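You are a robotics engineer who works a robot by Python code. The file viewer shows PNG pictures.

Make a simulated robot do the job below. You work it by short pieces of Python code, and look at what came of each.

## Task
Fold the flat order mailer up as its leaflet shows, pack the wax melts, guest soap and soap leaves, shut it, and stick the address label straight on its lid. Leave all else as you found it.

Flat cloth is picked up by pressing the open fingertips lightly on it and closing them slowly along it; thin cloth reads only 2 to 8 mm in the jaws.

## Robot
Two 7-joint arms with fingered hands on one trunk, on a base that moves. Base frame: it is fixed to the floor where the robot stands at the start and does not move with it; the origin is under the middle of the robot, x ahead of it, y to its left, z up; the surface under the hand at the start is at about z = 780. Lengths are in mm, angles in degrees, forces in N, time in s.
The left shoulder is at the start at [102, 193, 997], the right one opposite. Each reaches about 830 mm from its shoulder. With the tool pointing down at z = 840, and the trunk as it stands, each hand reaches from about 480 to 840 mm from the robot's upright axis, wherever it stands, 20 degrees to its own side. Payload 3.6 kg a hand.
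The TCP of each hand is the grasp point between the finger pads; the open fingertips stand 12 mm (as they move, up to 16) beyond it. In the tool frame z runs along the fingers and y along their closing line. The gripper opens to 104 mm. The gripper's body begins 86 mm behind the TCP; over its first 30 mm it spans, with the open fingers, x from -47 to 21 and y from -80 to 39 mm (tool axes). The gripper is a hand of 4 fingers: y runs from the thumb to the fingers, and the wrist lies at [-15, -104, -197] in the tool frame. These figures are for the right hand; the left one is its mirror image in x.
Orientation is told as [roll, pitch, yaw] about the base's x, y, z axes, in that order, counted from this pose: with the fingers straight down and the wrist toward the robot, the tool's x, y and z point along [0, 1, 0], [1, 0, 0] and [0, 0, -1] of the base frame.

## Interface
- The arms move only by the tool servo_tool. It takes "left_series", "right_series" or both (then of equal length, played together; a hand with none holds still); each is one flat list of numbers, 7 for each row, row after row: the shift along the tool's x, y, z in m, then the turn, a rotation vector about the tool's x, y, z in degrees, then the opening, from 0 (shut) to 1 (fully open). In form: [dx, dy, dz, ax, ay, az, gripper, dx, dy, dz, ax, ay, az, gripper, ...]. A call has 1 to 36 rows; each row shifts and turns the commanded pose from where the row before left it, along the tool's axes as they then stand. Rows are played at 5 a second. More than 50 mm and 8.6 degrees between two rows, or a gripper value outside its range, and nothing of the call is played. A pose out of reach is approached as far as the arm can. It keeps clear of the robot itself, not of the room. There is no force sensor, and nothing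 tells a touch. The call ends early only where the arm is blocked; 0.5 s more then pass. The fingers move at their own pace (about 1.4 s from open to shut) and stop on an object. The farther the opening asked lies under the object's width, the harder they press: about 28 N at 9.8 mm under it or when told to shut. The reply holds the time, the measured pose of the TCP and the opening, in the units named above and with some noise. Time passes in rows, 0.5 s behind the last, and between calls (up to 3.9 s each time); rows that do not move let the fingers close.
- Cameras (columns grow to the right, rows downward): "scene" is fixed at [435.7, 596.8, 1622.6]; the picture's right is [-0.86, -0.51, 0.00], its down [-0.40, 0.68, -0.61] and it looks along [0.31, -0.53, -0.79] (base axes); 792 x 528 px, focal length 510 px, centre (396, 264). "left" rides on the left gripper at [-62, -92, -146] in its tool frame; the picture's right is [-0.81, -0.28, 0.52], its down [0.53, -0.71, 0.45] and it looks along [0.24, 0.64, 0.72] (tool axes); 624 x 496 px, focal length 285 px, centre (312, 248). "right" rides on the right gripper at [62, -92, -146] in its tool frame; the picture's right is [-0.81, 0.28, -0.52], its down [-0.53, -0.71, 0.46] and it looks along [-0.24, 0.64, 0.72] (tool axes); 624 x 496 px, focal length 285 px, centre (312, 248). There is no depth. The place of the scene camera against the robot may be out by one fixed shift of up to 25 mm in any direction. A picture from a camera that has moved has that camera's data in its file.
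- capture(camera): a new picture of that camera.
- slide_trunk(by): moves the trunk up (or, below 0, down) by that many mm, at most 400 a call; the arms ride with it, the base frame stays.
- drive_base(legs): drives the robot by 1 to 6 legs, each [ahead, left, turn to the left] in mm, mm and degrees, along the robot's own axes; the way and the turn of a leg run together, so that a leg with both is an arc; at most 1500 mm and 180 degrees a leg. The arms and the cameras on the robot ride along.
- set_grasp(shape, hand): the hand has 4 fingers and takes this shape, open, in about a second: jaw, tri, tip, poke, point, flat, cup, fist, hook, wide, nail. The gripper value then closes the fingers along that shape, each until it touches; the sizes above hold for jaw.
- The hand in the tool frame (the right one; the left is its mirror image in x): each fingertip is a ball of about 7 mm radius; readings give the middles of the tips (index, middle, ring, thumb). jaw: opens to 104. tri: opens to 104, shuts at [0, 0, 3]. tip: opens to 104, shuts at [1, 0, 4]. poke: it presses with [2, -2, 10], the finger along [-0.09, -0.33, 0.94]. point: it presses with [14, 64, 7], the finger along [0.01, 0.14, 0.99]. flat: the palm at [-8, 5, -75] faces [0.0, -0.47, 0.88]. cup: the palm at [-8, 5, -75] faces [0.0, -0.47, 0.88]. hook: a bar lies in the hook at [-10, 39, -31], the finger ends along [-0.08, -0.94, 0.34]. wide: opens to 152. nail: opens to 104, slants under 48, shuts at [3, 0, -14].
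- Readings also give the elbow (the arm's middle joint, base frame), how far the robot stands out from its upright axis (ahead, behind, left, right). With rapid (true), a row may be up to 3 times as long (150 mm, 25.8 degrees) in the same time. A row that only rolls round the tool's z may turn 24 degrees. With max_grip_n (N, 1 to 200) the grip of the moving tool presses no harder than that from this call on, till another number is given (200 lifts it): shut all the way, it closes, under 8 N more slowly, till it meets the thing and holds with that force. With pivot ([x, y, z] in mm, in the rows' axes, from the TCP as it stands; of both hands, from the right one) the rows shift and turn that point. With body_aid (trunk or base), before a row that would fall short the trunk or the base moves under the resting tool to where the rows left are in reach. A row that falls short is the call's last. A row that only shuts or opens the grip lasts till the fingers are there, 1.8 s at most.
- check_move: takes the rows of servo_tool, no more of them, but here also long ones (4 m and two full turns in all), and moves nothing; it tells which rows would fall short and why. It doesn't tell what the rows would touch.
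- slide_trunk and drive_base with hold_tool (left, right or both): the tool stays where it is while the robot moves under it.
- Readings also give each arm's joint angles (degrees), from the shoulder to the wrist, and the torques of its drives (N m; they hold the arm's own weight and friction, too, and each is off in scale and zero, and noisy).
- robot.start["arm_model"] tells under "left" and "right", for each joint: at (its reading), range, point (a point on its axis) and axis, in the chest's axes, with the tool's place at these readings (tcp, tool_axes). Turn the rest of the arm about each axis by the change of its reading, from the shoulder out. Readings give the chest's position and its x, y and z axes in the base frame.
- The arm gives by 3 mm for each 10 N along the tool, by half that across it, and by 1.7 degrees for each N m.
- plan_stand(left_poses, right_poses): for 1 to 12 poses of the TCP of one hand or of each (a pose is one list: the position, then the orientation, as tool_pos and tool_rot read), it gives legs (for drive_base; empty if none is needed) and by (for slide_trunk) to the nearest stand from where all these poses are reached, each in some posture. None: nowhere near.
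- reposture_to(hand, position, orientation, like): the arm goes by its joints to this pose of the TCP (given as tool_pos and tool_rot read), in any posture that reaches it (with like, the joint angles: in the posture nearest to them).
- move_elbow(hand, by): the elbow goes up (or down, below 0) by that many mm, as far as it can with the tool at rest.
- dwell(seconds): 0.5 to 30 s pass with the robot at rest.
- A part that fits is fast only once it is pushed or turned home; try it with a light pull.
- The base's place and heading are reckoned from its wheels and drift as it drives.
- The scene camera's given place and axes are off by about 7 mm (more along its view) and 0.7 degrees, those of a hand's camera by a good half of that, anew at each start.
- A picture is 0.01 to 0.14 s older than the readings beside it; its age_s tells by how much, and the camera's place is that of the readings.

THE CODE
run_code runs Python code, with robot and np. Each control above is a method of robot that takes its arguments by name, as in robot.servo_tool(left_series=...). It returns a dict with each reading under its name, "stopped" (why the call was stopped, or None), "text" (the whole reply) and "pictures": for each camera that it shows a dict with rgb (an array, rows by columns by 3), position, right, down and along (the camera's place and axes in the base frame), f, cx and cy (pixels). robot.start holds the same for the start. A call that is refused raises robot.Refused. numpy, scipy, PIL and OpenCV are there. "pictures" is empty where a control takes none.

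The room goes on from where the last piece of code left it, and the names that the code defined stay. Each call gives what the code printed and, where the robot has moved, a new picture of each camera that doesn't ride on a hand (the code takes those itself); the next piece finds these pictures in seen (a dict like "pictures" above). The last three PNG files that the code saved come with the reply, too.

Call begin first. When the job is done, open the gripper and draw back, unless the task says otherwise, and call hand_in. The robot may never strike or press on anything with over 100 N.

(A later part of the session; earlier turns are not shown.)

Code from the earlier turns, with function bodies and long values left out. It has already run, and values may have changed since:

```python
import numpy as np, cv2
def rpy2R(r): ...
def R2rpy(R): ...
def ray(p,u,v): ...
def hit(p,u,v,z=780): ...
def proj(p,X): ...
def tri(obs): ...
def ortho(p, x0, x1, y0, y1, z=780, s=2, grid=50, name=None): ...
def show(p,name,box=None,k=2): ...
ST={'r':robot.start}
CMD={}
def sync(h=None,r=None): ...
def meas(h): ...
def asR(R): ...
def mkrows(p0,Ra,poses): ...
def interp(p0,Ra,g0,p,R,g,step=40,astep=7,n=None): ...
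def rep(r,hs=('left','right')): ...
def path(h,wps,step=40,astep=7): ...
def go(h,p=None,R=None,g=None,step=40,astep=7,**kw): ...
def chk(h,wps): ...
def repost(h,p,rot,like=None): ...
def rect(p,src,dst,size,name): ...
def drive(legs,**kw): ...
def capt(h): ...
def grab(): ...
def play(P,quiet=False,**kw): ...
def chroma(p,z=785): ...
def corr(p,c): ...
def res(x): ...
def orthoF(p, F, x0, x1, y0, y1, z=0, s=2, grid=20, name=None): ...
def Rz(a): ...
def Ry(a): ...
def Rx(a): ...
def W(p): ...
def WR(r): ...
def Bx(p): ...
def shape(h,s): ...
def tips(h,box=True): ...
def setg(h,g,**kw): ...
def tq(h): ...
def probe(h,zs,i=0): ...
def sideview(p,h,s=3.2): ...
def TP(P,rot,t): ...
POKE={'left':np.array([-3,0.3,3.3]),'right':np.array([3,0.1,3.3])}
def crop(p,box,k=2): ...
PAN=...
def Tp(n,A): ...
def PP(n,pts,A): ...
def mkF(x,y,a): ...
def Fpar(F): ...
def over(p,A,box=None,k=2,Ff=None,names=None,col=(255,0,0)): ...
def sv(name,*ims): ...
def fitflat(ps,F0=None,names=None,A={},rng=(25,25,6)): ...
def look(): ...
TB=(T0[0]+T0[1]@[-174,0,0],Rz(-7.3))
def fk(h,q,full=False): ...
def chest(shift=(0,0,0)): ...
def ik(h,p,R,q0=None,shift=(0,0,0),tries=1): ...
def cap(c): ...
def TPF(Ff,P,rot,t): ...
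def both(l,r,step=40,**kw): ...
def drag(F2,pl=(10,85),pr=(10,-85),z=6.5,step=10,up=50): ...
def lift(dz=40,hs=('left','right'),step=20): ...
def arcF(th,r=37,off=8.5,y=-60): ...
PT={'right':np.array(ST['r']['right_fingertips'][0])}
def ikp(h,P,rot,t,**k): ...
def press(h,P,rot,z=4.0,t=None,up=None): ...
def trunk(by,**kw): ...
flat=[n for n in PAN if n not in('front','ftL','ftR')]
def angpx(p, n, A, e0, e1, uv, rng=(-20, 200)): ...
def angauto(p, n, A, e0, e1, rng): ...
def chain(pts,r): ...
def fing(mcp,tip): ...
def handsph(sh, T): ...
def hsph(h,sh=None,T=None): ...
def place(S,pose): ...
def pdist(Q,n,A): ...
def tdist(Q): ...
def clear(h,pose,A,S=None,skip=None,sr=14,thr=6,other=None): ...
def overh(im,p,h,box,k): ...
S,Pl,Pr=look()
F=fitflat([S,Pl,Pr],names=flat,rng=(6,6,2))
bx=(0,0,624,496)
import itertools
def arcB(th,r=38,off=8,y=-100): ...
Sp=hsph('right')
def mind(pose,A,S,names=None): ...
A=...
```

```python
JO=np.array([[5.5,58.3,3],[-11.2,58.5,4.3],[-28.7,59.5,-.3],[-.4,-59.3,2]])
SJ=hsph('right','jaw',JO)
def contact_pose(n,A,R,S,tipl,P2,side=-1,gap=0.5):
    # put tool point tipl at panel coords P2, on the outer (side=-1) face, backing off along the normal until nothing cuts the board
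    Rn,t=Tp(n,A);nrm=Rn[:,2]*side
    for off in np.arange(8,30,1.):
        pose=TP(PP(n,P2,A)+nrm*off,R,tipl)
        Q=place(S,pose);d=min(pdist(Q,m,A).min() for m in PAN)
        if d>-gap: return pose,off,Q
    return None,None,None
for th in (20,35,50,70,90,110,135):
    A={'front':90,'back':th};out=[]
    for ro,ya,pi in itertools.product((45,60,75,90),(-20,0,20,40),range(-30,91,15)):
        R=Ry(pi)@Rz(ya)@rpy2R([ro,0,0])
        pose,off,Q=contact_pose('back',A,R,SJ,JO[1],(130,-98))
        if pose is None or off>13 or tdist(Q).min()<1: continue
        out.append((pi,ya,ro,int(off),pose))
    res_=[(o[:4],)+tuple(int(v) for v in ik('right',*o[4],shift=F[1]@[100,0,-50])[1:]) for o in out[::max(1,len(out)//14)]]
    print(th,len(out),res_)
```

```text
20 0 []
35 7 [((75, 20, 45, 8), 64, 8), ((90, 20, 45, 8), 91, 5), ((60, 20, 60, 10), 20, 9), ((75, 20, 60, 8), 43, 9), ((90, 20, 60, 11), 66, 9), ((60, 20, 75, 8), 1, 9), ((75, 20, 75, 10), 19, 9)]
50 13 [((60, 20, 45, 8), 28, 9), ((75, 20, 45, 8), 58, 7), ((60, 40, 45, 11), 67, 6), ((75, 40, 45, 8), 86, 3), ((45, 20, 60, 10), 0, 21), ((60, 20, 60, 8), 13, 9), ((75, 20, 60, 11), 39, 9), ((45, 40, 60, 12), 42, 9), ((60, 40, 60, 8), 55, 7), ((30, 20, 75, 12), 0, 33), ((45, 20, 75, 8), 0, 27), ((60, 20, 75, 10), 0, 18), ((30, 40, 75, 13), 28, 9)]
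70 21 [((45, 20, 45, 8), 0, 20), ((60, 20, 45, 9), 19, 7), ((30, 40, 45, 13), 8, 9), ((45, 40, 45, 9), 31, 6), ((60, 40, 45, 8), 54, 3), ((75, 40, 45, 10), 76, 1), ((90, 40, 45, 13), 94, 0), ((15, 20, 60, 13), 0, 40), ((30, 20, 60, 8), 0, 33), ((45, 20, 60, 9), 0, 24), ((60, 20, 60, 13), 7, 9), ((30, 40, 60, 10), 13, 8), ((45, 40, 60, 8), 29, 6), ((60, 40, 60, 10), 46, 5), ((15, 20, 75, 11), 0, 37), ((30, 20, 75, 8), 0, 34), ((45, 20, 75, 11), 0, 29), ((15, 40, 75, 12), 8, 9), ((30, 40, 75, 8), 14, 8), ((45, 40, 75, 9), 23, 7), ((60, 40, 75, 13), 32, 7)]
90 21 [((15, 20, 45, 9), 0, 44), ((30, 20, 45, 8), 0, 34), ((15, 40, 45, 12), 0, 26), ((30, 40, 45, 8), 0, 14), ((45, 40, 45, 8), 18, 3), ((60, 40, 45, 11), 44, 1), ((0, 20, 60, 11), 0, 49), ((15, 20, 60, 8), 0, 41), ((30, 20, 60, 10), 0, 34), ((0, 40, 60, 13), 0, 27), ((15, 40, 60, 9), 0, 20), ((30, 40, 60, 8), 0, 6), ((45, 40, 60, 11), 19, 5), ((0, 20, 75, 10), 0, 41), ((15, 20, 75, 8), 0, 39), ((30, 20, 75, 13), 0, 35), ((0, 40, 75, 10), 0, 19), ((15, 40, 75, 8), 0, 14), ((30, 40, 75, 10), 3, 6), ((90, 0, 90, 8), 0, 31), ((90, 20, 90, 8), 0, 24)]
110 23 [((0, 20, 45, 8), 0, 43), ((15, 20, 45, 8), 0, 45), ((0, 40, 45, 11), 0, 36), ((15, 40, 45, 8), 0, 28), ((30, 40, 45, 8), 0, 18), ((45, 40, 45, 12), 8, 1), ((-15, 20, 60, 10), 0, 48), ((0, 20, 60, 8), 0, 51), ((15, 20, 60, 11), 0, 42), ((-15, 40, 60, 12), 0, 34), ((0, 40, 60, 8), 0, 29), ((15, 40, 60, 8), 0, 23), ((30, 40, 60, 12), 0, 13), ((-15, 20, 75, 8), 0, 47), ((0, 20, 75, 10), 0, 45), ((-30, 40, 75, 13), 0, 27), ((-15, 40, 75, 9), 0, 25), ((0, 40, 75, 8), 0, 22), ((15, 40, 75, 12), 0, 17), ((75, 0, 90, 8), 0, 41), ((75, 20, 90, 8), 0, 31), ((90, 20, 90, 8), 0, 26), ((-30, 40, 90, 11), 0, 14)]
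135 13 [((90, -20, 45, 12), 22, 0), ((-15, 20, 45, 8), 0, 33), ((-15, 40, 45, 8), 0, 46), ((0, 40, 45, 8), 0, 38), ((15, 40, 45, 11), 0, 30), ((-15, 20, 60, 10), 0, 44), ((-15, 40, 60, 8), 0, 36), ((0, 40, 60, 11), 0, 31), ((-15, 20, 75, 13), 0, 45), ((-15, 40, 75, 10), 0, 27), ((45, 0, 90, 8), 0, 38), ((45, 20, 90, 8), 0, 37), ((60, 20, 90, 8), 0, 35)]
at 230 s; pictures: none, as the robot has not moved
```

```python
def tiltF(F0,th):
    R=Ry(th);h=np.array([80,0,.8]);return (F0[0]+F0[1]@(h-R@h),F0[1]@R)
shape('left','point');shape('right','poke')
PT['left']=np.array(ST['r']['left_fingertips'][0]);print(PT)
print('overhang at y=30:',(TB[1].T@(W([-80,30,0])-TB[0]))[0])
F0=F
for rr in ([15,-20,60],[20,-20,75],[25,-15,60]):
    pose=TP([106,30,8],rr,POKE['right']);print(rr,ikp('right',[106,30,8],rr,POKE['right']))
    for th in (60,70,80):
        F=tiltF(F0,th);print('  ',th,clear('right',pose,{'front':90,'back':th},skip=POKE['right'],thr=25));F=F0
def arcBase(th,r,off=8,y=30):
    t=np.radians(th);return [80-r*np.cos(t)-off*np.sin(t),y,.8+r*np.sin(t)-off*np.cos(t)]
rl=[0,-48,-25]
for th,r_ in ((0,185),(0,157),(10,150),(20,140),(45,135),(70,135)):
    pose=TP(arcBase(th,r_),rl,PT['left']);s=ikp('left',arcBase(th,r_),rl,PT['left'])
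    F=tiltF(F0,th);print(th,s,clear('left',pose,{'front':90,'back':th},thr=15));F=F0
```

```text
{'right': array([13.6, 68.8, -2.1]), 'left': array([-14.1,  62.3,  -0.1])}
overhang at y=30: -14.998884710959546
[15, -20, 60] e29 m9 [106   1 -59  11 117 -58 -72]
   60 {'base': -14, 'front': -7, 'back': 12, 'lid': 17, 'ftR': -1, 'sideR': 13, 'table': 13}
   70 {'base': -11, 'front': -13, 'back': 12, 'lid': 17, 'ftR': -24, 'sideR': 7, 'spR': 12, 'inR': 15, 'table': 13}
   80 {'base': -14, 'front': -22, 'back': 12, 'lid': 17, 'ftR': -35, 'sideR': -18, 'spR': -9, 'inR': -4, 'table': 13}
[20, -20, 75] e70 m9 [107   1 -56  11 114 -67 -77]
   60 {'base': 24, 'front': 17, 'back': 11, 'lid': 17, 'ftR': 18, 'table': 13}
   70 {'base': 6, 'front': 9, 'back': 11, 'lid': 17, 'ftR': 10, 'sideR': 9, 'table': 13}
   80 {'base': -17, 'front': 6, 'back': 11, 'lid': 17, 'ftR': 7, 'sideR': -9, 'table': 13}
[25, -15, 60] e52 m9 [108   1 -68  11 124 -61 -64]
   60 {'base': 18, 'front': -2, 'back': 10, 'lid': 15, 'ftR': 10, 'table': 12}
   70 {'base': -6, 'front': -8, 'back': 10, 'lid': 15, 'ftR': 7, 'sideR': 12, 'table': 12}
   80 {'base': -18, 'front': -9, 'back': 10, 'lid': 15, 'ftR': -18, 'sideR': 7, 'spR': 21, 'inR': 24, 'table': 12}
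0 e0 m29 [ 23  27 -32 115 -50 -16  66] {}
0 e0 m33 [ 28  26 -32 111 -44 -15  62] {'base': -4, 'front': -4, 'table': 5}
10 e0 m29 [ 32  29 -34 115 -36 -21  58] {'base': -7, 'front': -7, 'table': 12}
20 e0 m27 [ 35  28 -33 117 -25 -23  49] {'base': -7, 'front': -7}
45 e0 m26 [ 44  30 -34 118 -12 -30  42] {'base': 0, 'front': 2}
70 e0 m31 [ 54  28 -33 113   0 -33  34] {'base': 0, 'front': 11}
at 233 s; pictures: scene
```

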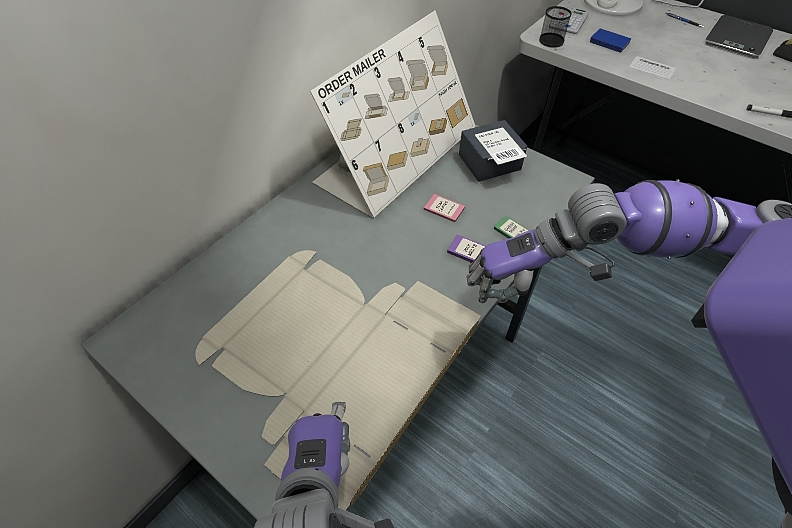

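```python
rr=[0,-8,50]
print(clear('right',TP([-88,-35,11],rr,POKE['right']),{'front':90},thr=10),clear('right',TP([-71,-35,11],rr,POKE['right']),{'front':90},thr=10))
for rr in ([0,-8,70],[10,-8,80],[10,-15,90]): print(rr,clear('right',TP([-71,-35,11],rr,POKE['right']),{'front':90},thr=10),ikp('right',[-71,-35,11],rr,POKE['right']))
for sh in ([50,0,0],[70,0,-30],[90,0,0],[70,0,-60]):
    s=F[1]@sh
    print(sh,ikp('right',[106-18,0,8],[20,-20,75],POKE['right'],shift=s),ikp('left',[-105-18,0,-10],rl,PT['left'],shift=s),ikp('left',[-105-18,0,60],rl,PT['left'],shift=s))
```

```text
{'base': 1, 'front': -8} {'base': 1, 'front': -7, 'table': 2}
[0, -8, 70] {'base': 1, 'front': -9, 'table': 2} e0 m51 [ 90  39 -62  93  86 -56 -30]
[10, -8, 80] {'base': 1, 'front': -3, 'table': 2} e0 m45 [ 94  31 -61  75 102 -70 -48]
[10, -15, 90] {'base': 1, 'front': -1, 'table': 3} e0 m37 [ 93  27 -57  64 109 -78 -65]
[50, 0, 0] e25 m9 [107   4 -76  11 135 -77 -80] e0 m23 [  9  19 -30 121 -59 -13  63] e0 m9 [ 21  32 -43 135 -47 -34  59]
[70, 0, -30] e8 m9 [109   4 -69  11 128 -82 -77] e0 m15 [ 11  26 -37 129 -60 -23  65] e0 m2 [ 19  32 -44 142 -44 -39  53]
[90, 0, 0] e0 m15 [102   5 -43  17 102 -84 -75] e0 m20 [  6  25 -37 124 -79 -20  82] e0 m6 [ 13  32 -43 138 -56 -33  61]
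[70, 0, -60] e4 m9 [112   4 -67  11 126 -85 -74] e0 m9 [ 16  31 -42 135 -54 -32  62] e12 m0 [ 27  36 -50 144 -47 -46  58]
at 233 s; pictures: none, as the robot has not moved
```

```python
rr=[15,-12,90]
go('right',*TP([-55,-35,80],rr,POKE['right']),quiet=True)
go('right',*TP([-60,-35,13],rr,POKE['right']),step=15,quiet=True)
go('right',*TP([-92,-35,13],rr,POKE['right']),step=4,quiet=True)
go('right',*TP([-80,-35,13],rr,POKE['right']),step=6,quiet=True)
go('right',*TP([-70,-45,90],rr,POKE['right']),step=20,quiet=True)
S,Pl,Pr=look();F=fitflat([S,Pl,Pr],names=flat);print(Fpar(F),TB[1].T@(F[0]-TB[0]))
F0=F
for y in (-70,):
  for rr in ([20,-20,75],[20,-10,70],[25,-15,60],[15,-15,85]):
    pose=TP([106,y,8],rr,POKE['right']);print(rr,[ikp('right',[106,y,8],rr,POKE['right'],shift=F[1]@[d,0,0])[:8] for d in (60,90)],end=' ')
    for th in (65,72):
        F=tiltF(F0,th);print(th,clear('right',pose,{'front':90,'back':th},skip=POKE['right'],thr=9),end=' ');F=F0
    print()
print([ikp('left',[-105,-60,z],[0,-48,-30],PT['left'],shift=F[1]@[d,0,0])[:8] for d in (60,90) for z in (-10,40)])
```

```text
[615.1 291.1  -5.1] [ 43.8 -14.9   0. ]
[20, -20, 75] ['e18 m9 [', 'e0 m17 ['] 65 {} 72 {'inR': 1} 
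[20, -10, 70] ['e8 m9 [1', 'e0 m34 ['] 65 {'ftR': -6} 72 {'ftR': -16, 'sideR': 7, 'spR': 5, 'inR': 5} 
[25, -15, 60] ['e0 m11 [', 'e0 m38 ['] 65 {'ftR': -6, 'inR': 6} 72 {'ftR': -8, 'sideR': 0, 'spR': -5, 'inR': -11} 
[15, -15, 85] ['e23 m9 [', 'e4 m9 [1'] 65 {} 72 {'ftR': 5} 
['e0 m26 [', 'e0 m16 [', 'e0 m23 [', 'e0 m13 [']
at 241 s; pictures: scene
```

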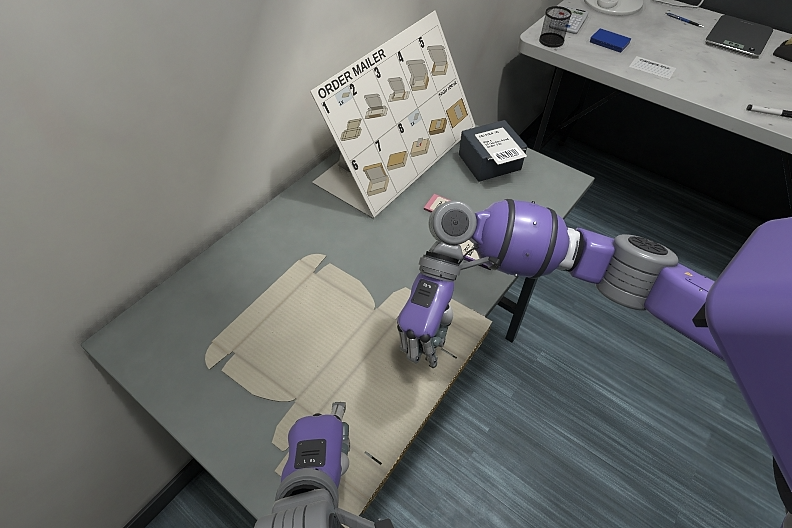

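```python
lift(30)
drive([[95,0,0]])
def armsph(h):
    c,Rc=chest();_,_,J=fk(h,ST['r'][h+'_joint angles'],True);w=c+Rc@J[5][0];e=np.array(ST['r'][h+'_elbow'])
    S=np.array(chain([Bx(w),Bx(e)],56));return S
def aclear(h,A,thr=15):
    Q=armsph(h);o={n:pdist(Q,n,A).min() for n in PAN};o['table']=tdist(Q).min();return {k:int(v) for k,v in o.items() if v<thr}
both([TP([-60,120,130],[0,-15,-40],PT['left'])],[TP([20,-130,110],[10,-10,50],POKE['right'])],quiet=True)
robot.dwell(seconds=.5);S,Pl,Pr=look();print(Fpar(fitflat([S],names=flat)),Fpar(fitflat([Pl],names=flat)),Fpar(fitflat([Pr],names=flat)))
F=fitflat([S,Pl,Pr],names=flat);F0=F
rr=[20,-20,75]
go('right',*TP([104,-70,35],rr,POKE['right']))
for th in (60,68):
    F=tiltF(F0,th);print(aclear('right',{'front':90,'back':th},60));F=F0
```

```text
[111.3, 354.9, -6.1] None
left pos [700.6 456.7 943.4] rot [ -0.4 -10.  -54. ] w 96.0 err [0. 0. 0.] aerr [0. 0. 0.] q [ 85.7  44.1 -28.9 103.1  75.4 -78.7  -8.7]
right pos [656.4 241.6 903.5] rot [ 15.1 -11.9  85.2] w 0.0 err [0. 0. 0.] aerr [0. 0. 0.] q [104.8  27.  -57.   64.5 113.3 -89.  -52.3]
TXT ['left hand out of reach, approached as far as the arm can: row 5 (row 5: joint 4 at its end (1 is at the shoulder); short by 13.0 mm and 1.0 degrees)']
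left pos [547.1 467.2 898.6] rot [  0.1 -14.4 -46. ] w 96.0 err [13.6 -1.2  4.8] aerr [ 0.5  0.4 -0.9] q [ 47.1  66.2 -11.4 143.7  63.5 -61.3  18.2]
right pos [629.5 171.4 895.4] rot [11.  -9.9 51.7] w 0.0 err [ 3.9 14.5  2.7] aerr [0.6 0.8 6.9] q [ 94.4  53.6 -54.4 100.3 100.  -62.3 -18.6]
Traceback (most recent call last):
  File "code48", line 9, in <module>
    both([TP([-60,120,130],[0,-15,-40],PT['left'])],[TP([20,-130,110],[10,-10,50],POKE['right'])],quiet=True)
    ~~~~^^^^^^^^^^^^^^^^^^^^^^^^^^^^^^^^^^^^^^^^^^^^^^^^^^^^^^^^^^^^^^^^^^^^^^^^^^^^^^^^^^^^^^^^^^^^^^^^^^^^^
  File "code27", line 7, in both
    return play({'left':a,'right':b},**kw)
  File "code12", line 19, in play
    raise RuntimeError('move ended early: %s'%(r['stopped'],))
RuntimeError: move ended early: None
at 245 s; pictures: scene
```

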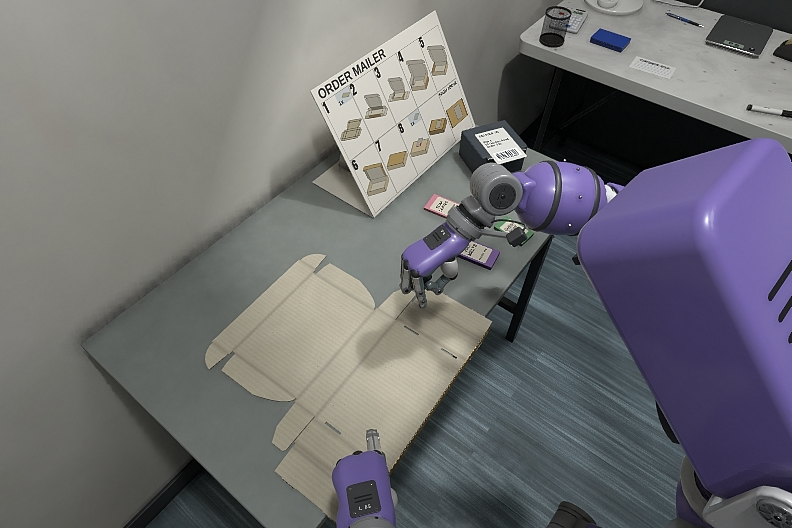

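```python
_play=play
def precheck(P):
    n=max(len(v) for v in P.values());a={}
    for h,v in P.items():
        v=list(v)+[v[-1]]*(n-len(v))
        if n>36: v=[v[int(round(i))] for i in np.linspace(0,n-1,36)]
        a[h+'_series']=[float(x) for row in mkrows(CMD[h][0],CMD[h][1],v) for x in row]
    t=robot.check_move(**a)['text']
    return t
def play(P,quiet=False,check=True,**kw):
    if check:
        t=precheck(P)
        if 'every row is in reach' not in t or 'short' in t: raise RuntimeError('PRECHECK: '+' | '.join(l for l in t.split('\n') if 'fingertips at' not in l))
    return _play(P,quiet=quiet,**kw)
robot.dwell(seconds=.5);S,Pl,Pr=look();print(Fpar(fitflat([S],names=flat)),Fpar(fitflat([Pl],names=flat)),Fpar(fitflat([Pr],names=flat)))
F=fitflat([S,Pl,Pr],names=flat);F0=F
rr=[20,-20,75]
go('right',*TP([104,-70,35],rr,POKE['right']))
for th in (60,68):
    F=tiltF(F0,th);print(aclear('right',{'front':90,'back':th},60));F=F0
```

```text
[615.  290.1  -5.1] [617.  289.   -4.9] [607.9 284.   -4.2]
right pos [714.2 209.2 817. ] rot [ 20.  -20.5  69.4] w 0.0 err [-0.6  1.5  0.1] aerr [ 0.5 -0.2  0. ] q [ 99.3  20.2 -52.1  35.4 114.5 -84.5 -68.6]
{'ftR': 11, 'sideR': 40, 'spR': 36, 'inR': 4}
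{'ftR': 8, 'sideR': 34, 'spR': 29, 'inR': -5}
at 247 s; pictures: scene
```

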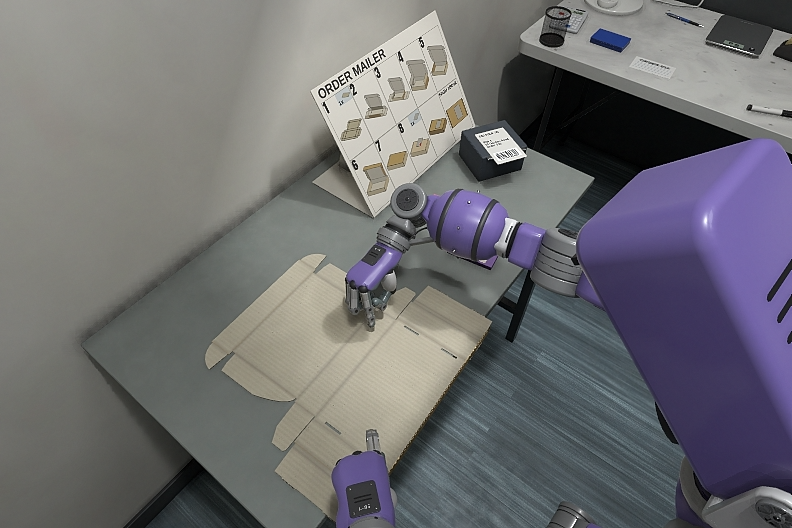

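```python
go('right',*TP([103,-88,30],rr,POKE['right']),quiet=True)
press('right',[103,-88],rr,z=3)
rl=[0,-48,-30]
PT['left']=np.array(ST['r']['left_fingertips'][0])
play({'left':path('left',[TP([-70,40,100],[0,-20,-40],PT['left']),TP([-105,-50,65],[0,-35,-35],PT['left']),TP([-110,-75,20],rl,PT['left'])],step=25)})
go('left',*TP([-105,-78,-16],rl,PT['left']),step=15,quiet=True)
print(tips('left')[0],clear('left',meas('left'),{'front':90},thr=15))
go('left',*TP([-68,-78,-16],rl,PT['left']),step=8,quiet=True)
print(tips('left')[0],clear('left',meas('left'),{'front':90},thr=15))
play({'left':path('left',[TP(arcBase(t,r_,8,-78),rl,PT['left']) for t,r_ in zip(np.arange(0,36,3.5),[149,149,148,146,144,142,140,140,140,140,140])])})
S,Pl,Pr=look();F=tiltF(F0,35);A={'front':90,'back':35}
sv('a.png',over(S,A,(180,220,540,528),2.2));F=F0
```

```text
right tip [103.5 -89.    9.6] err [0.4 0.8 7.3] [2.4, -0.9, 2.6]
Traceback (most recent call last):
  File "code50", line 6, in <module>
    play({'left':path('left',[TP([-70,40,100],[0,-20,-40],PT['left']),TP([-105,-50,65],[0,-35,-35],PT['left']),TP([-110,-75,20],rl,PT['left'])],step=25)})
    ~~~~^^^^^^^^^^^^^^^^^^^^^^^^^^^^^^^^^^^^^^^^^^^^^^^^^^^^^^^^^^^^^^^^^^^^^^^^^^^^^^^^^^^^^^^^^^^^^^^^^^^^^^^^^^^^^^^^^^^^^^^^^^^^^^^^^^^^^^^^^^^^^^^^^^
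  File "code49", line 14, in play
    if 'every row is in reach' not in t or 'short' in t: raise RuntimeError('PRECHECK: '+' | '.join(l for l in t.split('\n') if 'fingertips at' not in l))
                                                         ^^^^^^^^^^^^^^^^^^^^^^^^^^^^^^^^^^^^^^^^^^^^^^^^^^^^^^^^^^^^^^^^^^^^^^^^^^^^^^^^^^^^^^^^^^^^^^^^^
RuntimeError: PRECHECK: left hand would fall short: row 1, 2, 3, 4, 5, 6, 7, 8, 9, 10, 11, 12 (row 1: joint 4 at its end (1 is at the shoulder); short by 21.0 mm and 1.0 degrees; another posture of the arm reaches the last pose; with body_aid the robot looks for a place from which the rows are in reach)
at 250 s; pictures: scene
```

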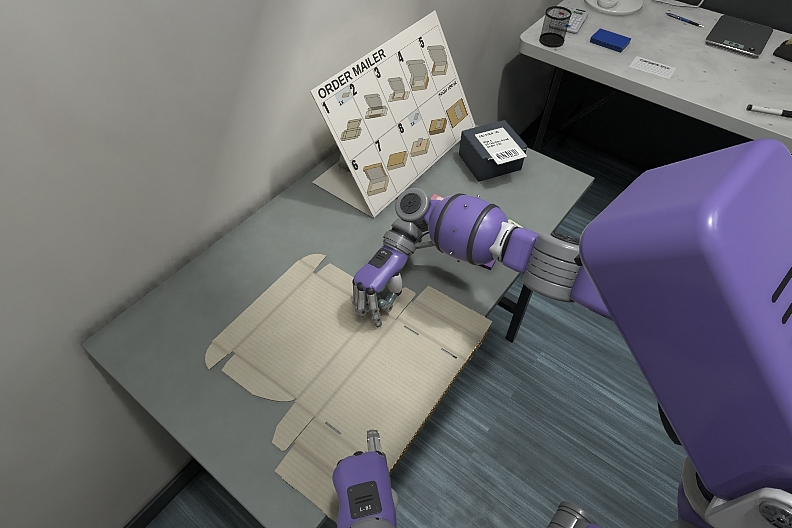

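```python
go('right',*TP([103,-88,4],rr,POKE['right']),quiet=True)
wps=[([-30,90,125],[0,-20,-45]),([-15,20,115],[0,-35,-45]),([-30,-50,110],[0,-48,-40]),([-95,-78,75],[0,-50,-35]),([-108,-78,30],[0,-48,-30])]
Qr=place(hsph('right'),meas('right'))
for P,r_ in wps: print(ikp('left',P,r_,PT['left']),clear('left',TP(P,r_,PT['left']),{'front':90},thr=25,other=Qr))
print(precheck({'left':path('left',[TP(P,r_,PT['left']) for P,r_ in wps],step=25)}))
```

```text
e0 m5 [ 57  68 -28 139  60 -47  16] {}
e0 m8 [ 49  52 -34 136  33 -37  21] {}
e0 m11 [ 41  35 -44 133  -8 -31  37] {}
e0 m11 [ 16  19 -41 133 -24 -23  26] {'front': 24}
e0 m16 [ 10  16 -42 128 -48 -20  43] {'front': 20}
every row is in reach
left fingertips at the last pose, as now bent (base frame): [[498.0, 223.0, 809.0], [439.0, 294.0, 797.0], [444.0, 310.0, 797.0], [462.0, 244.0, 804.0]]
at 250 s; pictures: scene
```

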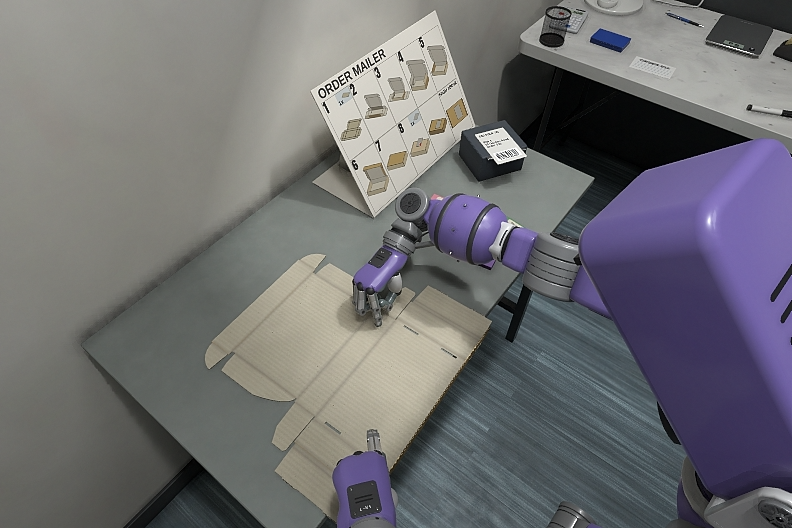

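```python
play({'left':path('left',[TP(P,r_,PT['left']) for P,r_ in wps],step=25)})
go('left',*TP([-105,-78,-20],rl,PT['left']),step=15,quiet=True)
print(tips('left')[0],clear('left',meas('left'),{'front':90},thr=15))
go('left',*TP([-68,-78,-18],rl,PT['left']),step=8,quiet=True)
print(tips('left')[0],clear('left',meas('left'),{'front':90},thr=15))
play({'left':path('left',[TP(arcBase(t,r_,8,-80),rl,PT['left']) for t,r_ in zip(np.arange(0,36,3.5),[149,149,148,146,144,142,140,140,140,140,140])])})
S,Pl,Pr=look();F=tiltF(F0,35);A={'front':90,'back':35}
sv('a.png',over(S,A,(180,220,540,528),2.2));F=F0
```

```text
left pos [471.5 258.9 761.3] rot [ -0.4 -48.3 -35.3] w 96.0 err [-2.5  0.5 -2.3] aerr [-0.4 -0.1  0. ] q [  0.9   5.6 -32.2 127.2  -9.6 -11.1  -2.7]
[-106.4  -79.7  -21.1] {}
[-70.9 -78.9 -18.3] {'base': 0, 'front': 0}
left pos [539.7 250.4 805.8] rot [ -0.3 -48.2 -35.5] w 96.0 err [-2.5  0.8 -2.4] aerr [-0.3 -0.  -0.1] q [ 15.8   3.9 -31.8 128.4  -5.3 -26.2  -0.8]
at 259 s; pictures: scene, a.png
```

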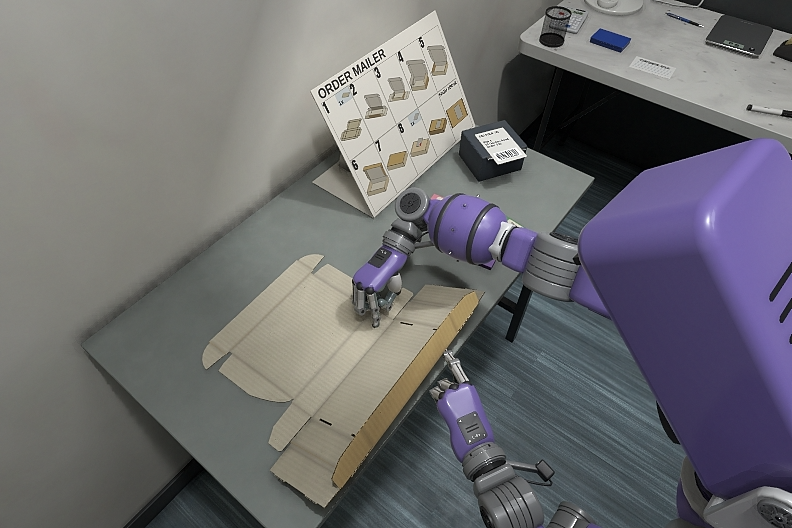

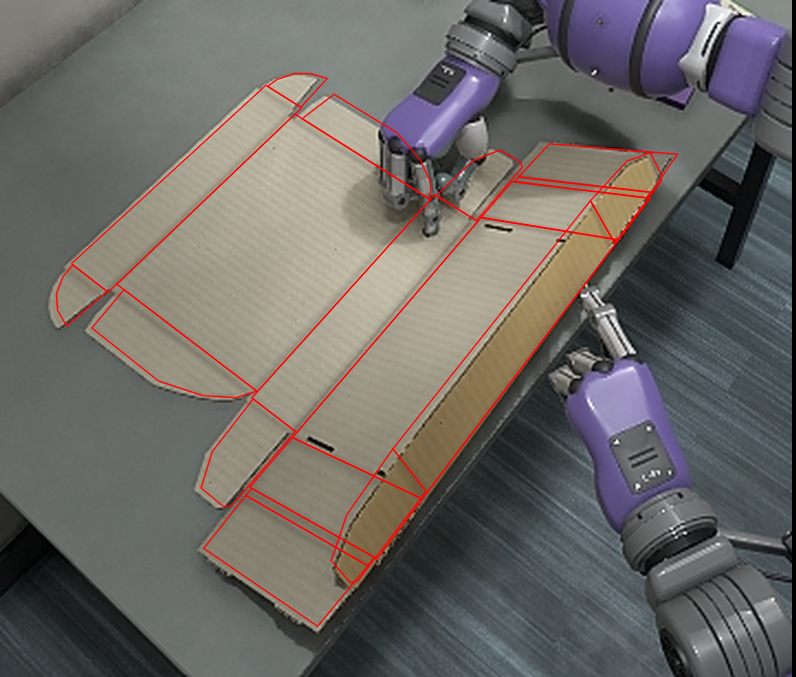

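```python
play({'left':path('left',[TP(arcBase(t,138,7,-82),rl,PT['left']) for t in np.arange(38,71,3.2)])})
S,Pl,Pr=look();F=tiltF(F0,68);A={'front':90,'back':68}
sv('a.png',over(S,A,(180,220,540,528),2.2),crop(Pr,(0,50,450,496),1.5));F=F0;print(tips('right')[0])
```

```text
left pos [603.8 241.  860.9] rot [ -0.3 -48.3 -35.6] w 96.0 err [-3.4 -0.2 -0.8] aerr [-0.3 -0.1 -0.2] q [ 35.9   7.3 -34.1 126.6  -5.7 -39.9  12.3]
[106.9 -83.4   8.1]
at 262 s; pictures: scene, a.png
```

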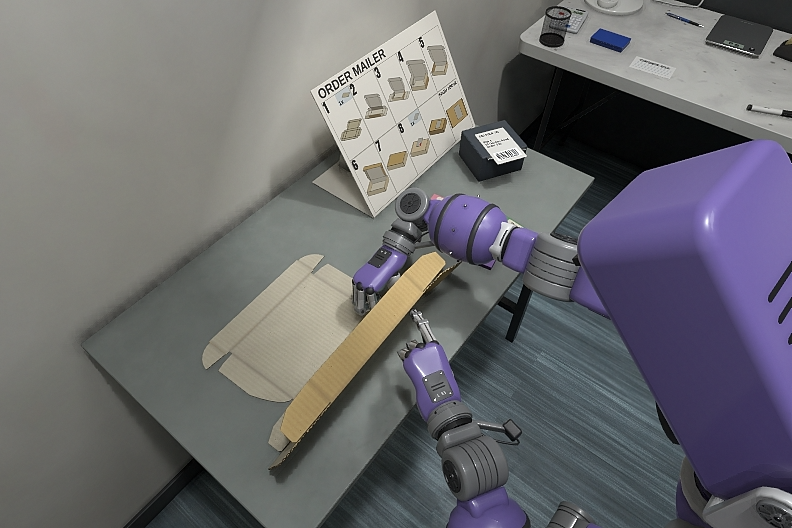

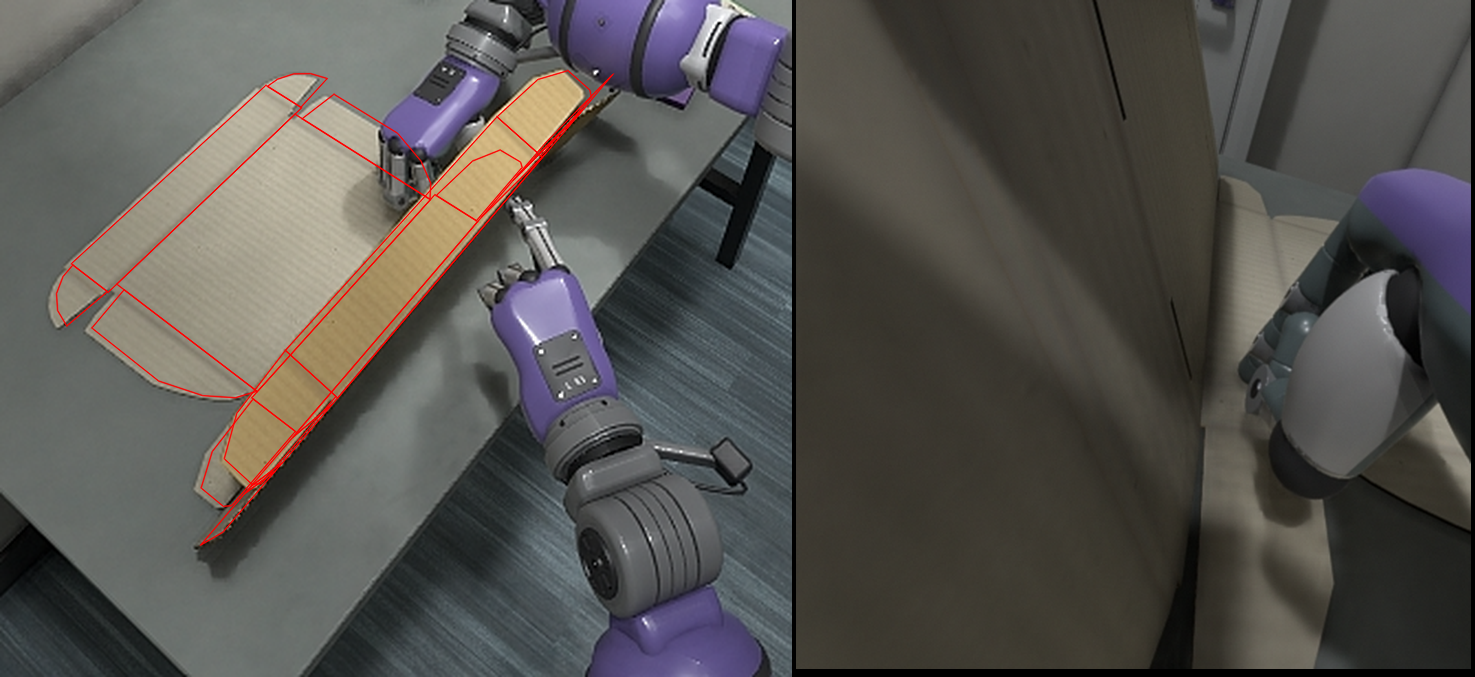

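```python
play({'left':path('left',[TP(arcBase(t,r_,7,-82),rl,PT['left']) for t,r_ in zip(np.arange(66,24,-6),[138,138,138,140,142,146,150])])},quiet=True)
go('left',*TP([-95,-82,55],rl,PT['left']),step=15,quiet=True)
robot.dwell(seconds=1)
S,Pl,Pr=look();F=tiltF(F0,35);A={'front':90,'back':35}
sv('a.png',over(S,A,(180,220,540,528),2.2));F=F0;print(tips('right')[0])
```

```text
[106.2 -83.4   6.9]
at 266 s; pictures: scene, a.png
```

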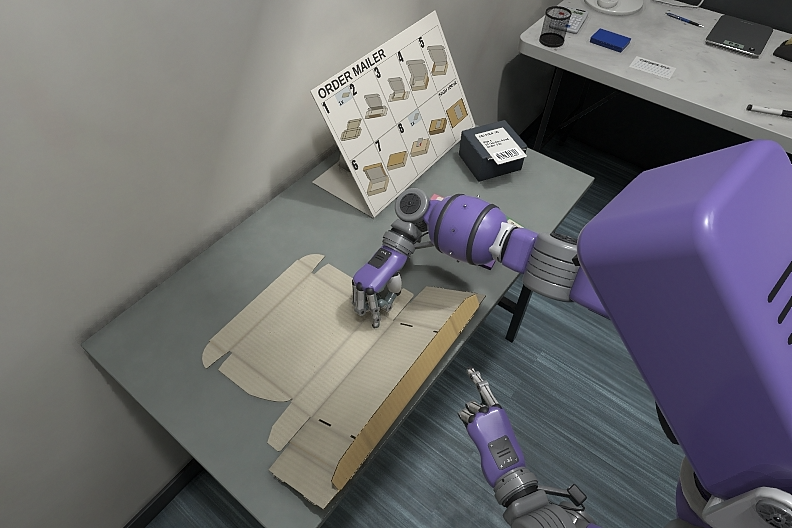

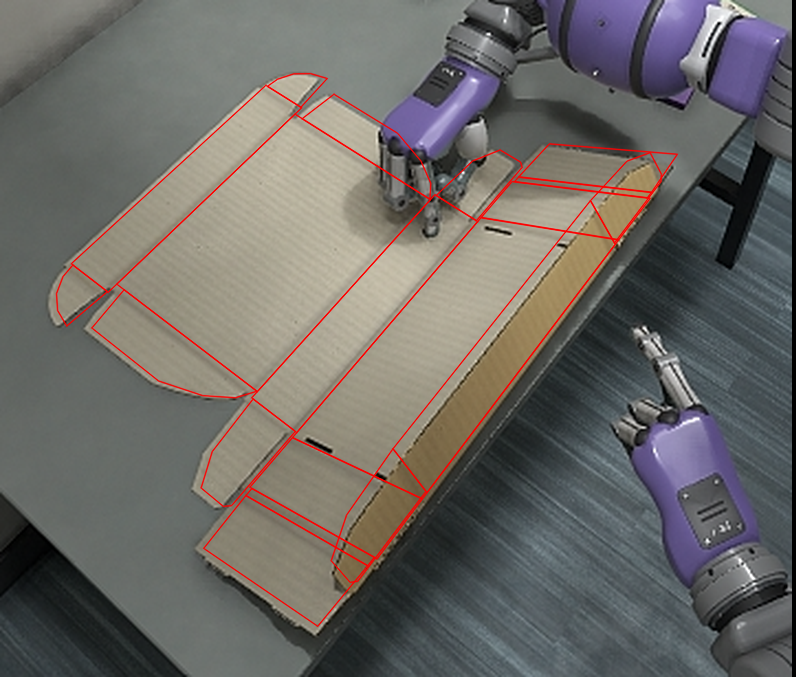

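```python
go('right',*TP([106,-88,30],rr,POKE['right']),step=6,quiet=True)
go('right',*TP([110,-170,130],[20,-15,65],POKE['right']),step=25)
S=cap('scene');lidn=['lid','lip','dustL','dustR','earL','earR']
F=fitflat([S],names=lidn,rng=(8,8,2));F0=F;print(Fpar(F))
POK=np.array([[3,.1,3.3],[-8.4,-3.2,-47],[-24.3,-6.9,-55.3],[7.1,-3.5,-41]]);SPk={'right':hsph('right','poke',POK),'left':hsph('left','poke',POK*[-1,1,1])}
for rl in ([0,-15,-60],[-15,-15,-60],[-15,-10,-75],[-20,-15,-85]):
    print(rl)
    for th in (32,16,0):
        F=tiltF(F0,th);P=W([-10,-95,8.5]);R=F0[1]@asR(rl);pose=(P-R@POKE['left'],R)
        print('  ',th,clear('left',pose,{'front':90,'back':32},S=SPk['left'],skip=POKE['left'],thr=12),'%d/%d'%ik('left',*pose)[1:]);F=F0
    print('  lid',[(t,clear('left',pose,{'front':90,'back':t},S=SPk['left'],skip=POKE['left'],thr=3)) for t in (110,120,130)])
```

```text
right pos [711.3 105.5 910.7] rot [ 20.2 -15.3  59. ] w 0.0 err [ 0.6 -1.7 -1.3] aerr [ 0.4  0.  -0.3] q [106.2  34.7 -51.2  46.7 114.1 -87.8 -52.6]
[619.1 294.   -5.4]
[0, -15, -60]
   32 {'base': 7, 'front': -2} 0/38
   16 {} 0/37
   0 {} 0/38
  lid [(110, {}), (120, {'lid': -11, 'lip': -7}), (130, {'lid': -41, 'lip': -45, 'dustR': 1})]
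[-15, -15, -60]
   32 {'base': 10} 0/43
   16 {} 0/43
   0 {} 0/46
  lid [(110, {'lid': -7, 'lip': -2}), (120, {'lid': -40, 'lip': -31, 'dustL': -5}), (130, {'lid': -28, 'lip': -19, 'dustL': 1})]
[-15, -10, -75]
   32 {} 0/39
   16 {} 0/40
   0 {} 0/41
  lid [(110, {'lid': -48, 'lip': -24}), (120, {'lid': -23, 'lip': -2, 'dustR': 0}), (130, {'lid': -17, 'lip': -16, 'dustR': -5})]
[-20, -15, -85]
   32 {} 0/35
   16 {} 0/36
   0 {} 0/36
  lid [(110, {'lid': -27, 'dustR': 0}), (120, {'lid': -14, 'dustR': -4}), (130, {'lid': -14, 'dustR': -7})]
at 269 s; pictures: scene
```

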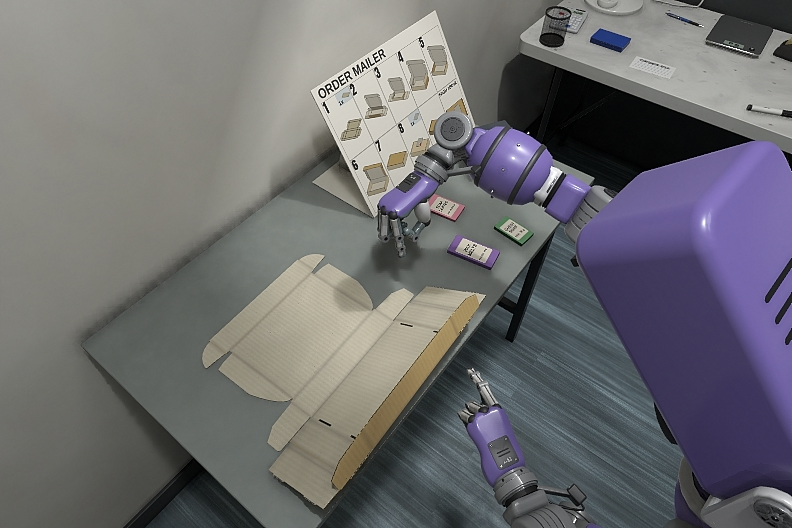

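```python
shape('left','poke')
print(Bx(CMD['left'][0]))
rl=[-15,-15,-60]
wps=[([-125,-75,70],[0,-40,-50]),([-100,-95,130],[-10,-32,-65]),([-40,-105,170],[-15,-25,-65]),([15,-95,150],rl),([12,-95,75],rl)]
poses=[TP(P,r_,POKE['left']) for P,r_ in wps]
Qr=place(hsph('right'),meas('right'))
pp=path('left',poses,step=25)
def pclear(h,pp,A,tilt=0,thr=8,other=None,S=None,skip=None):
    global F
    Fk=F;o={}
    if tilt:
        F=tiltF(Fk,tilt)
        if other is not None:
            other=other.copy();other[:,:3]=(other[:,:3]@Fk[1].T+Fk[0]-F[0])@F[1]
    try:
        for i,p in enumerate(pp):
            for k,v in clear(h,p,A,thr=thr,other=other,S=S,skip=skip).items():
                if k not in o or v<o[k][0]: o[k]=(v,i)
    finally: F=Fk
    return o
print(len(pp),pclear('left',pp,{'front':88,'back':32},32,thr=15,other=Qr));print(precheck({'left':pp}))
```

```text
[-128.   -53.2    8.6]
18 {}
every row is in reach
left fingertips at the last pose, as now bent (base frame): [[622.0, 195.0, 855.0], [635.0, 221.0, 893.0], [649.0, 234.0, 897.0], [619.0, 211.0, 895.0]]
at 270 s; pictures: scene
```

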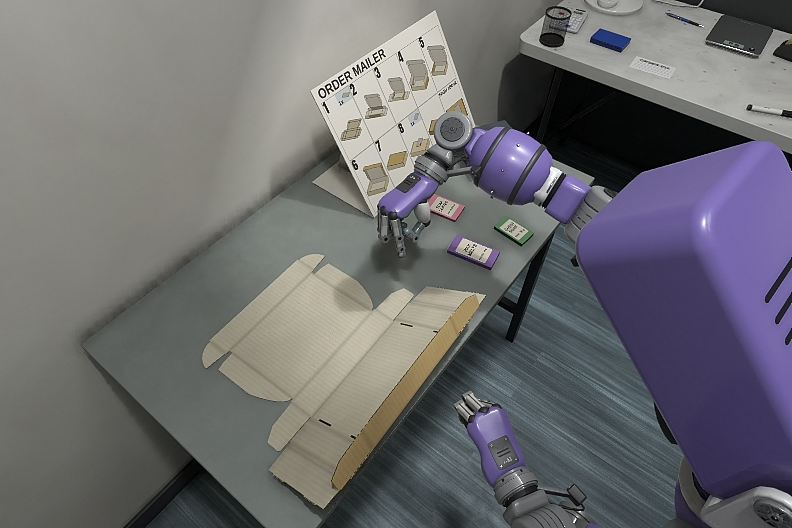

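```python
play({'left':pp},quiet=True)
pp=[]
for th in np.arange(34,0,-3):
    Ft=tiltF(F,th);P=Ft[0]+Ft[1]@[-10-(34-th)*.3,-95,9];R=WR(rl);pp.append((P-R@POKE['left'],R))
play({'left':path('left',pp,step=10)},quiet=True)
press('left',[-20,-95],rl,z=5)
S,Pl,Pr=look();low=['base','sideL','sideR','spL','spR','inL','inR'];F=fitflat([S,Pr],names=low,rng=(10,10,3));print(Fpar(F))
A={'front':85,'back':25}
sv('a.png',over(S,A,(180,220,540,528),2.2),over(Pr,A,k=1.4))
```

```text
left tip [-22.1 -93.8   7.4] err [-2.2 -0.3  2.7] [-1.6, -0.4, 3.1]
[621.1 290.7  -5.2]
at 279 s; pictures: scene, a.png
```

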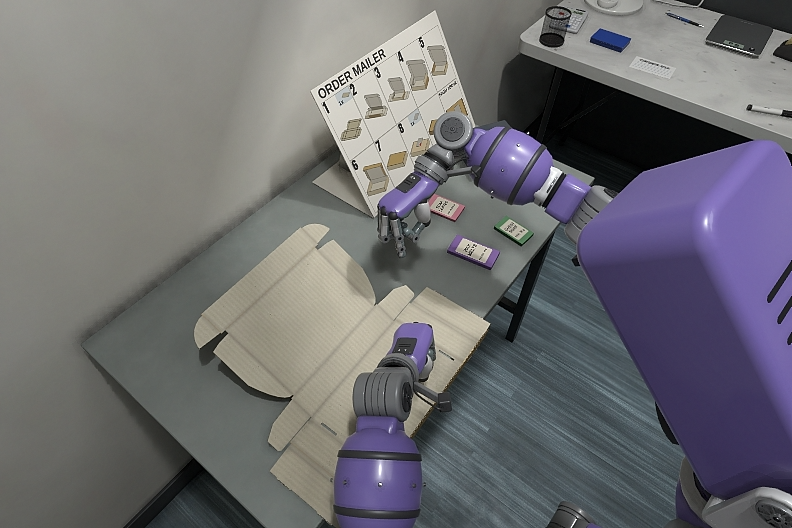

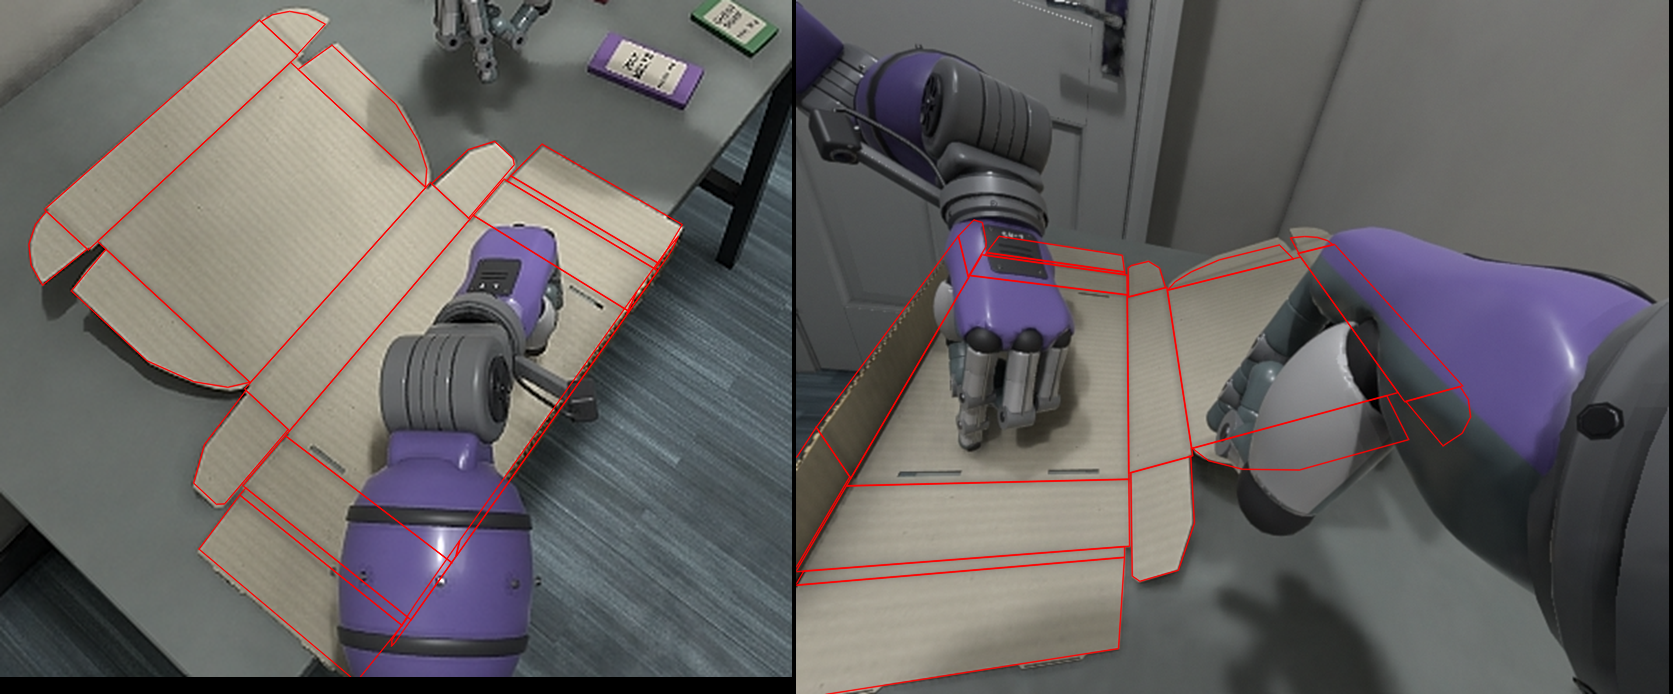

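```python
for th,xs in ((25,(150,165)),(35,(135,145)),(50,(128,))):
  for x in xs:
    A={'front':85,'back':th};out=[]
    for ro,ya,pi in itertools.product((60,75,90),(0,10,20,30),range(40,91,10)):
        R=Ry(pi)@Rz(ya)@rpy2R([ro,0,0])
        pose,off,Q=contact_pose('back',A,R,SJ,JO[1],(x,-100))
        if pose is None or off>12 or tdist(Q).min()<2: continue
        e,m=ik('right',*pose)[1:]
        if e<1: out.append((pi,ya,ro,int(off),int(tdist(Q).min()),int(m)))
    print(th,x,out)
```

```text
25 150 []
25 165 []
35 135 [(60, 10, 75, 12, 4, 30), (70, 10, 75, 12, 7, 14), (50, 20, 75, 11, 2, 23)]
35 145 [(50, 20, 75, 11, 8, 10), (50, 20, 90, 9, 6, 30), (60, 20, 90, 8, 9, 28), (70, 20, 90, 10, 11, 24)]
50 128 [(50, 10, 60, 11, 12, 31), (60, 10, 60, 10, 14, 22), (40, 20, 60, 11, 9, 28), (50, 20, 60, 8, 12, 19), (40, 20, 75, 10, 9, 30), (50, 20, 75, 8, 11, 26), (60, 20, 75, 10, 12, 19)]
at 279 s; pictures: none, as the robot has not moved
```

```python
for th,xs in ((26,(175,190)),):
  for x in xs:
    A={'front':85,'back':th};out=[]
    for ro,ya,pi in itertools.product((75,90,100),(0,10,20,30),range(40,91,10)):
        R=Ry(pi)@Rz(ya)@rpy2R([ro,0,0])
        pose,off,Q=contact_pose('back',A,R,SJ,JO[1],(x,-108))
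        if pose is None or off>14 or tdist(Q).min()<2: continue
        e,m=ik('right',*pose)[1:]
        if e<1: out.append((pi,ya,ro,int(off),int(tdist(Q).min()),int(m)))
    print(th,x,out)
print(Bx([865,-44,780]),Bx([815,-456,780]))
for rl in ([0,-15,-45],[10,-15,-40],[10,-22,-30],[20,-15,-55],[0,-25,-20]):
    pose=TP([-24,-95,7],rl,POKE['left'])
    print(rl,'%d/%d'%ik('left',*pose)[1:],[(t,clear('left',pose,{'front':84,'back':t},skip=POKE['left'],thr=3)) for t in (120,127,135)])
```

```text
26 175 [(50, 10, 90, 13, 10, 40), (60, 10, 90, 13, 12, 35), (70, 10, 90, 13, 15, 21), (40, 10, 100, 14, 2, 51), (50, 10, 100, 12, 10, 50), (60, 10, 100, 13, 13, 48), (70, 10, 100, 14, 15, 45), (60, 20, 100, 8, 7, 30), (70, 20, 100, 9, 11, 22)]
26 190 [(50, 10, 90, 14, 16, 38), (60, 10, 90, 14, 18, 27), (40, 10, 100, 14, 8, 48), (50, 10, 100, 12, 17, 48), (60, 10, 100, 13, 19, 46), (70, 10, 100, 14, 21, 38), (50, 20, 100, 11, 5, 14), (60, 20, 100, 8, 13, 14)]
[ 273.4 -311.     0. ] [ 261.3 -725.9    0. ]
[0, -15, -45] 0/31 [(120, {}), (127, {'lid': -9}), (135, {'lid': -15, 'lip': -30, 'dustR': 1})]
[10, -15, -40] 0/29 [(120, {'front': 0}), (127, {'front': 0, 'lid': -1}), (135, {'front': 0, 'lid': -13, 'lip': -8, 'dustR': -1})]
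[10, -22, -30] 0/28 [(120, {'front': -9}), (127, {'front': -9}), (135, {'front': -9, 'lid': -11})]
[20, -15, -55] 0/28 [(120, {'front': 0}), (127, {'front': 0}), (135, {'front': 0, 'lid': -14, 'lip': -3, 'dustR': 1})]
[0, -25, -20] 0/27 [(120, {'front': -12}), (127, {'front': -12}), (135, {'front': -12, 'lid': -7})]
at 279 s; pictures: none, as the robot has not moved
```

```python
rl=[5,-15,-45]
go('left',*TP([-22,-96,4],rl,POKE['left']),astep=4);print(tips('left')[0])
go('right',*TP([110,-215,130],[20,-15,65],POKE['right']),quiet=True)
shape('right','jaw')
def RB(pi,ya,ro): return Ry(pi)@Rz(ya)@rpy2R([ro,0,0])
def bp(th,x,y,off,o):
    A={'back':th};Rn,t=Tp('back',A);return TP(PP('back',(x,y),A)-Rn[:,2]*off,RB(*o),JO[1])
o0=(58,13,97)
app=[bp(26,182,-205,-40,o0),bp(26,182,-195,18,o0),bp(26,182,-108,18,o0)]
Ql=place(hsph('left'),meas('left'))
pp=path('right',app,step=20)
print(len(pp),pclear('right',pp,{'front':82,'back':26},thr=12,other=Ql));print(precheck({'right':pp}))
KEY=[(26,182,-108,12,o0),(36,172,-106,11,(56,16,92)),(44,150,-102,10,(52,19,85)),(52,132,-100,9,(46,20,77)),(70,125,-98,8,(30,20,75)),(90,125,-98,8,(15,20,75)),(110,125,-98,8,(0,20,75)),(135,125,-98,8,(-15,24,72))]
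for k in KEY:
    print(k[0],clear('right',bp(*k),{'front':82,'back':k[0]},thr=6,other=Ql),'%d/%d'%ik('right',*bp(*k))[1:])
```

```text
left pos [590.3 200.7 791.5] rot [  4.6 -15.1 -50.2] w 0.0 err [-1.5  0.9  4.1] aerr [-0.3  0.2 -0.1] q [ 70.6  15.6 -59.1 113.7  16.6 -70.1  26.2]
[-23.1 -93.7   8.3]
27 {'table': (12, 21), 'dustR': (3, 25), 'lid': (3, 26)}
right hand would fall short: row 2, 3, 4, 5, 6, 7, 8, 9, 10, 11, 12, 13, 15, 16, 20, 21, 22 (row 2: the arm is stretched; short by 2.0 mm and 6.0 degrees; another posture of the arm reaches the last pose; with body_aid the robot looks for a place from which the rows are in reach)
right fingertips at the last pose, as now bent (base frame): [[804.0, 161.0, 819.0], [791.0, 166.0, 809.0], [777.0, 166.0, 800.0], [737.0, 141.0, 911.0]]
26 {'lid': -3, 'dustR': -2} 0/37
36 {'lid': -5, 'dustR': -5} 0/32
44 {'back': 0, 'lid': -7, 'btR': 3, 'dustR': -6} 0/29
52 {'back': -7, 'lid': -3, 'btR': -5, 'dustR': -2} 0/28
70 {'back': -8, 'lid': -3, 'btR': -6, 'dustR': -2} 0/37
90 {'back': -8, 'lid': -3, 'btR': -7, 'dustR': -2, 'other': 3} 0/42
110 {'back': -8, 'lid': -3, 'btR': -8, 'dustR': -2} 0/44
135 {'back': -7, 'lid': -3, 'btR': -7, 'dustR': 0} 0/42
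at 283 s; pictures: scene
```

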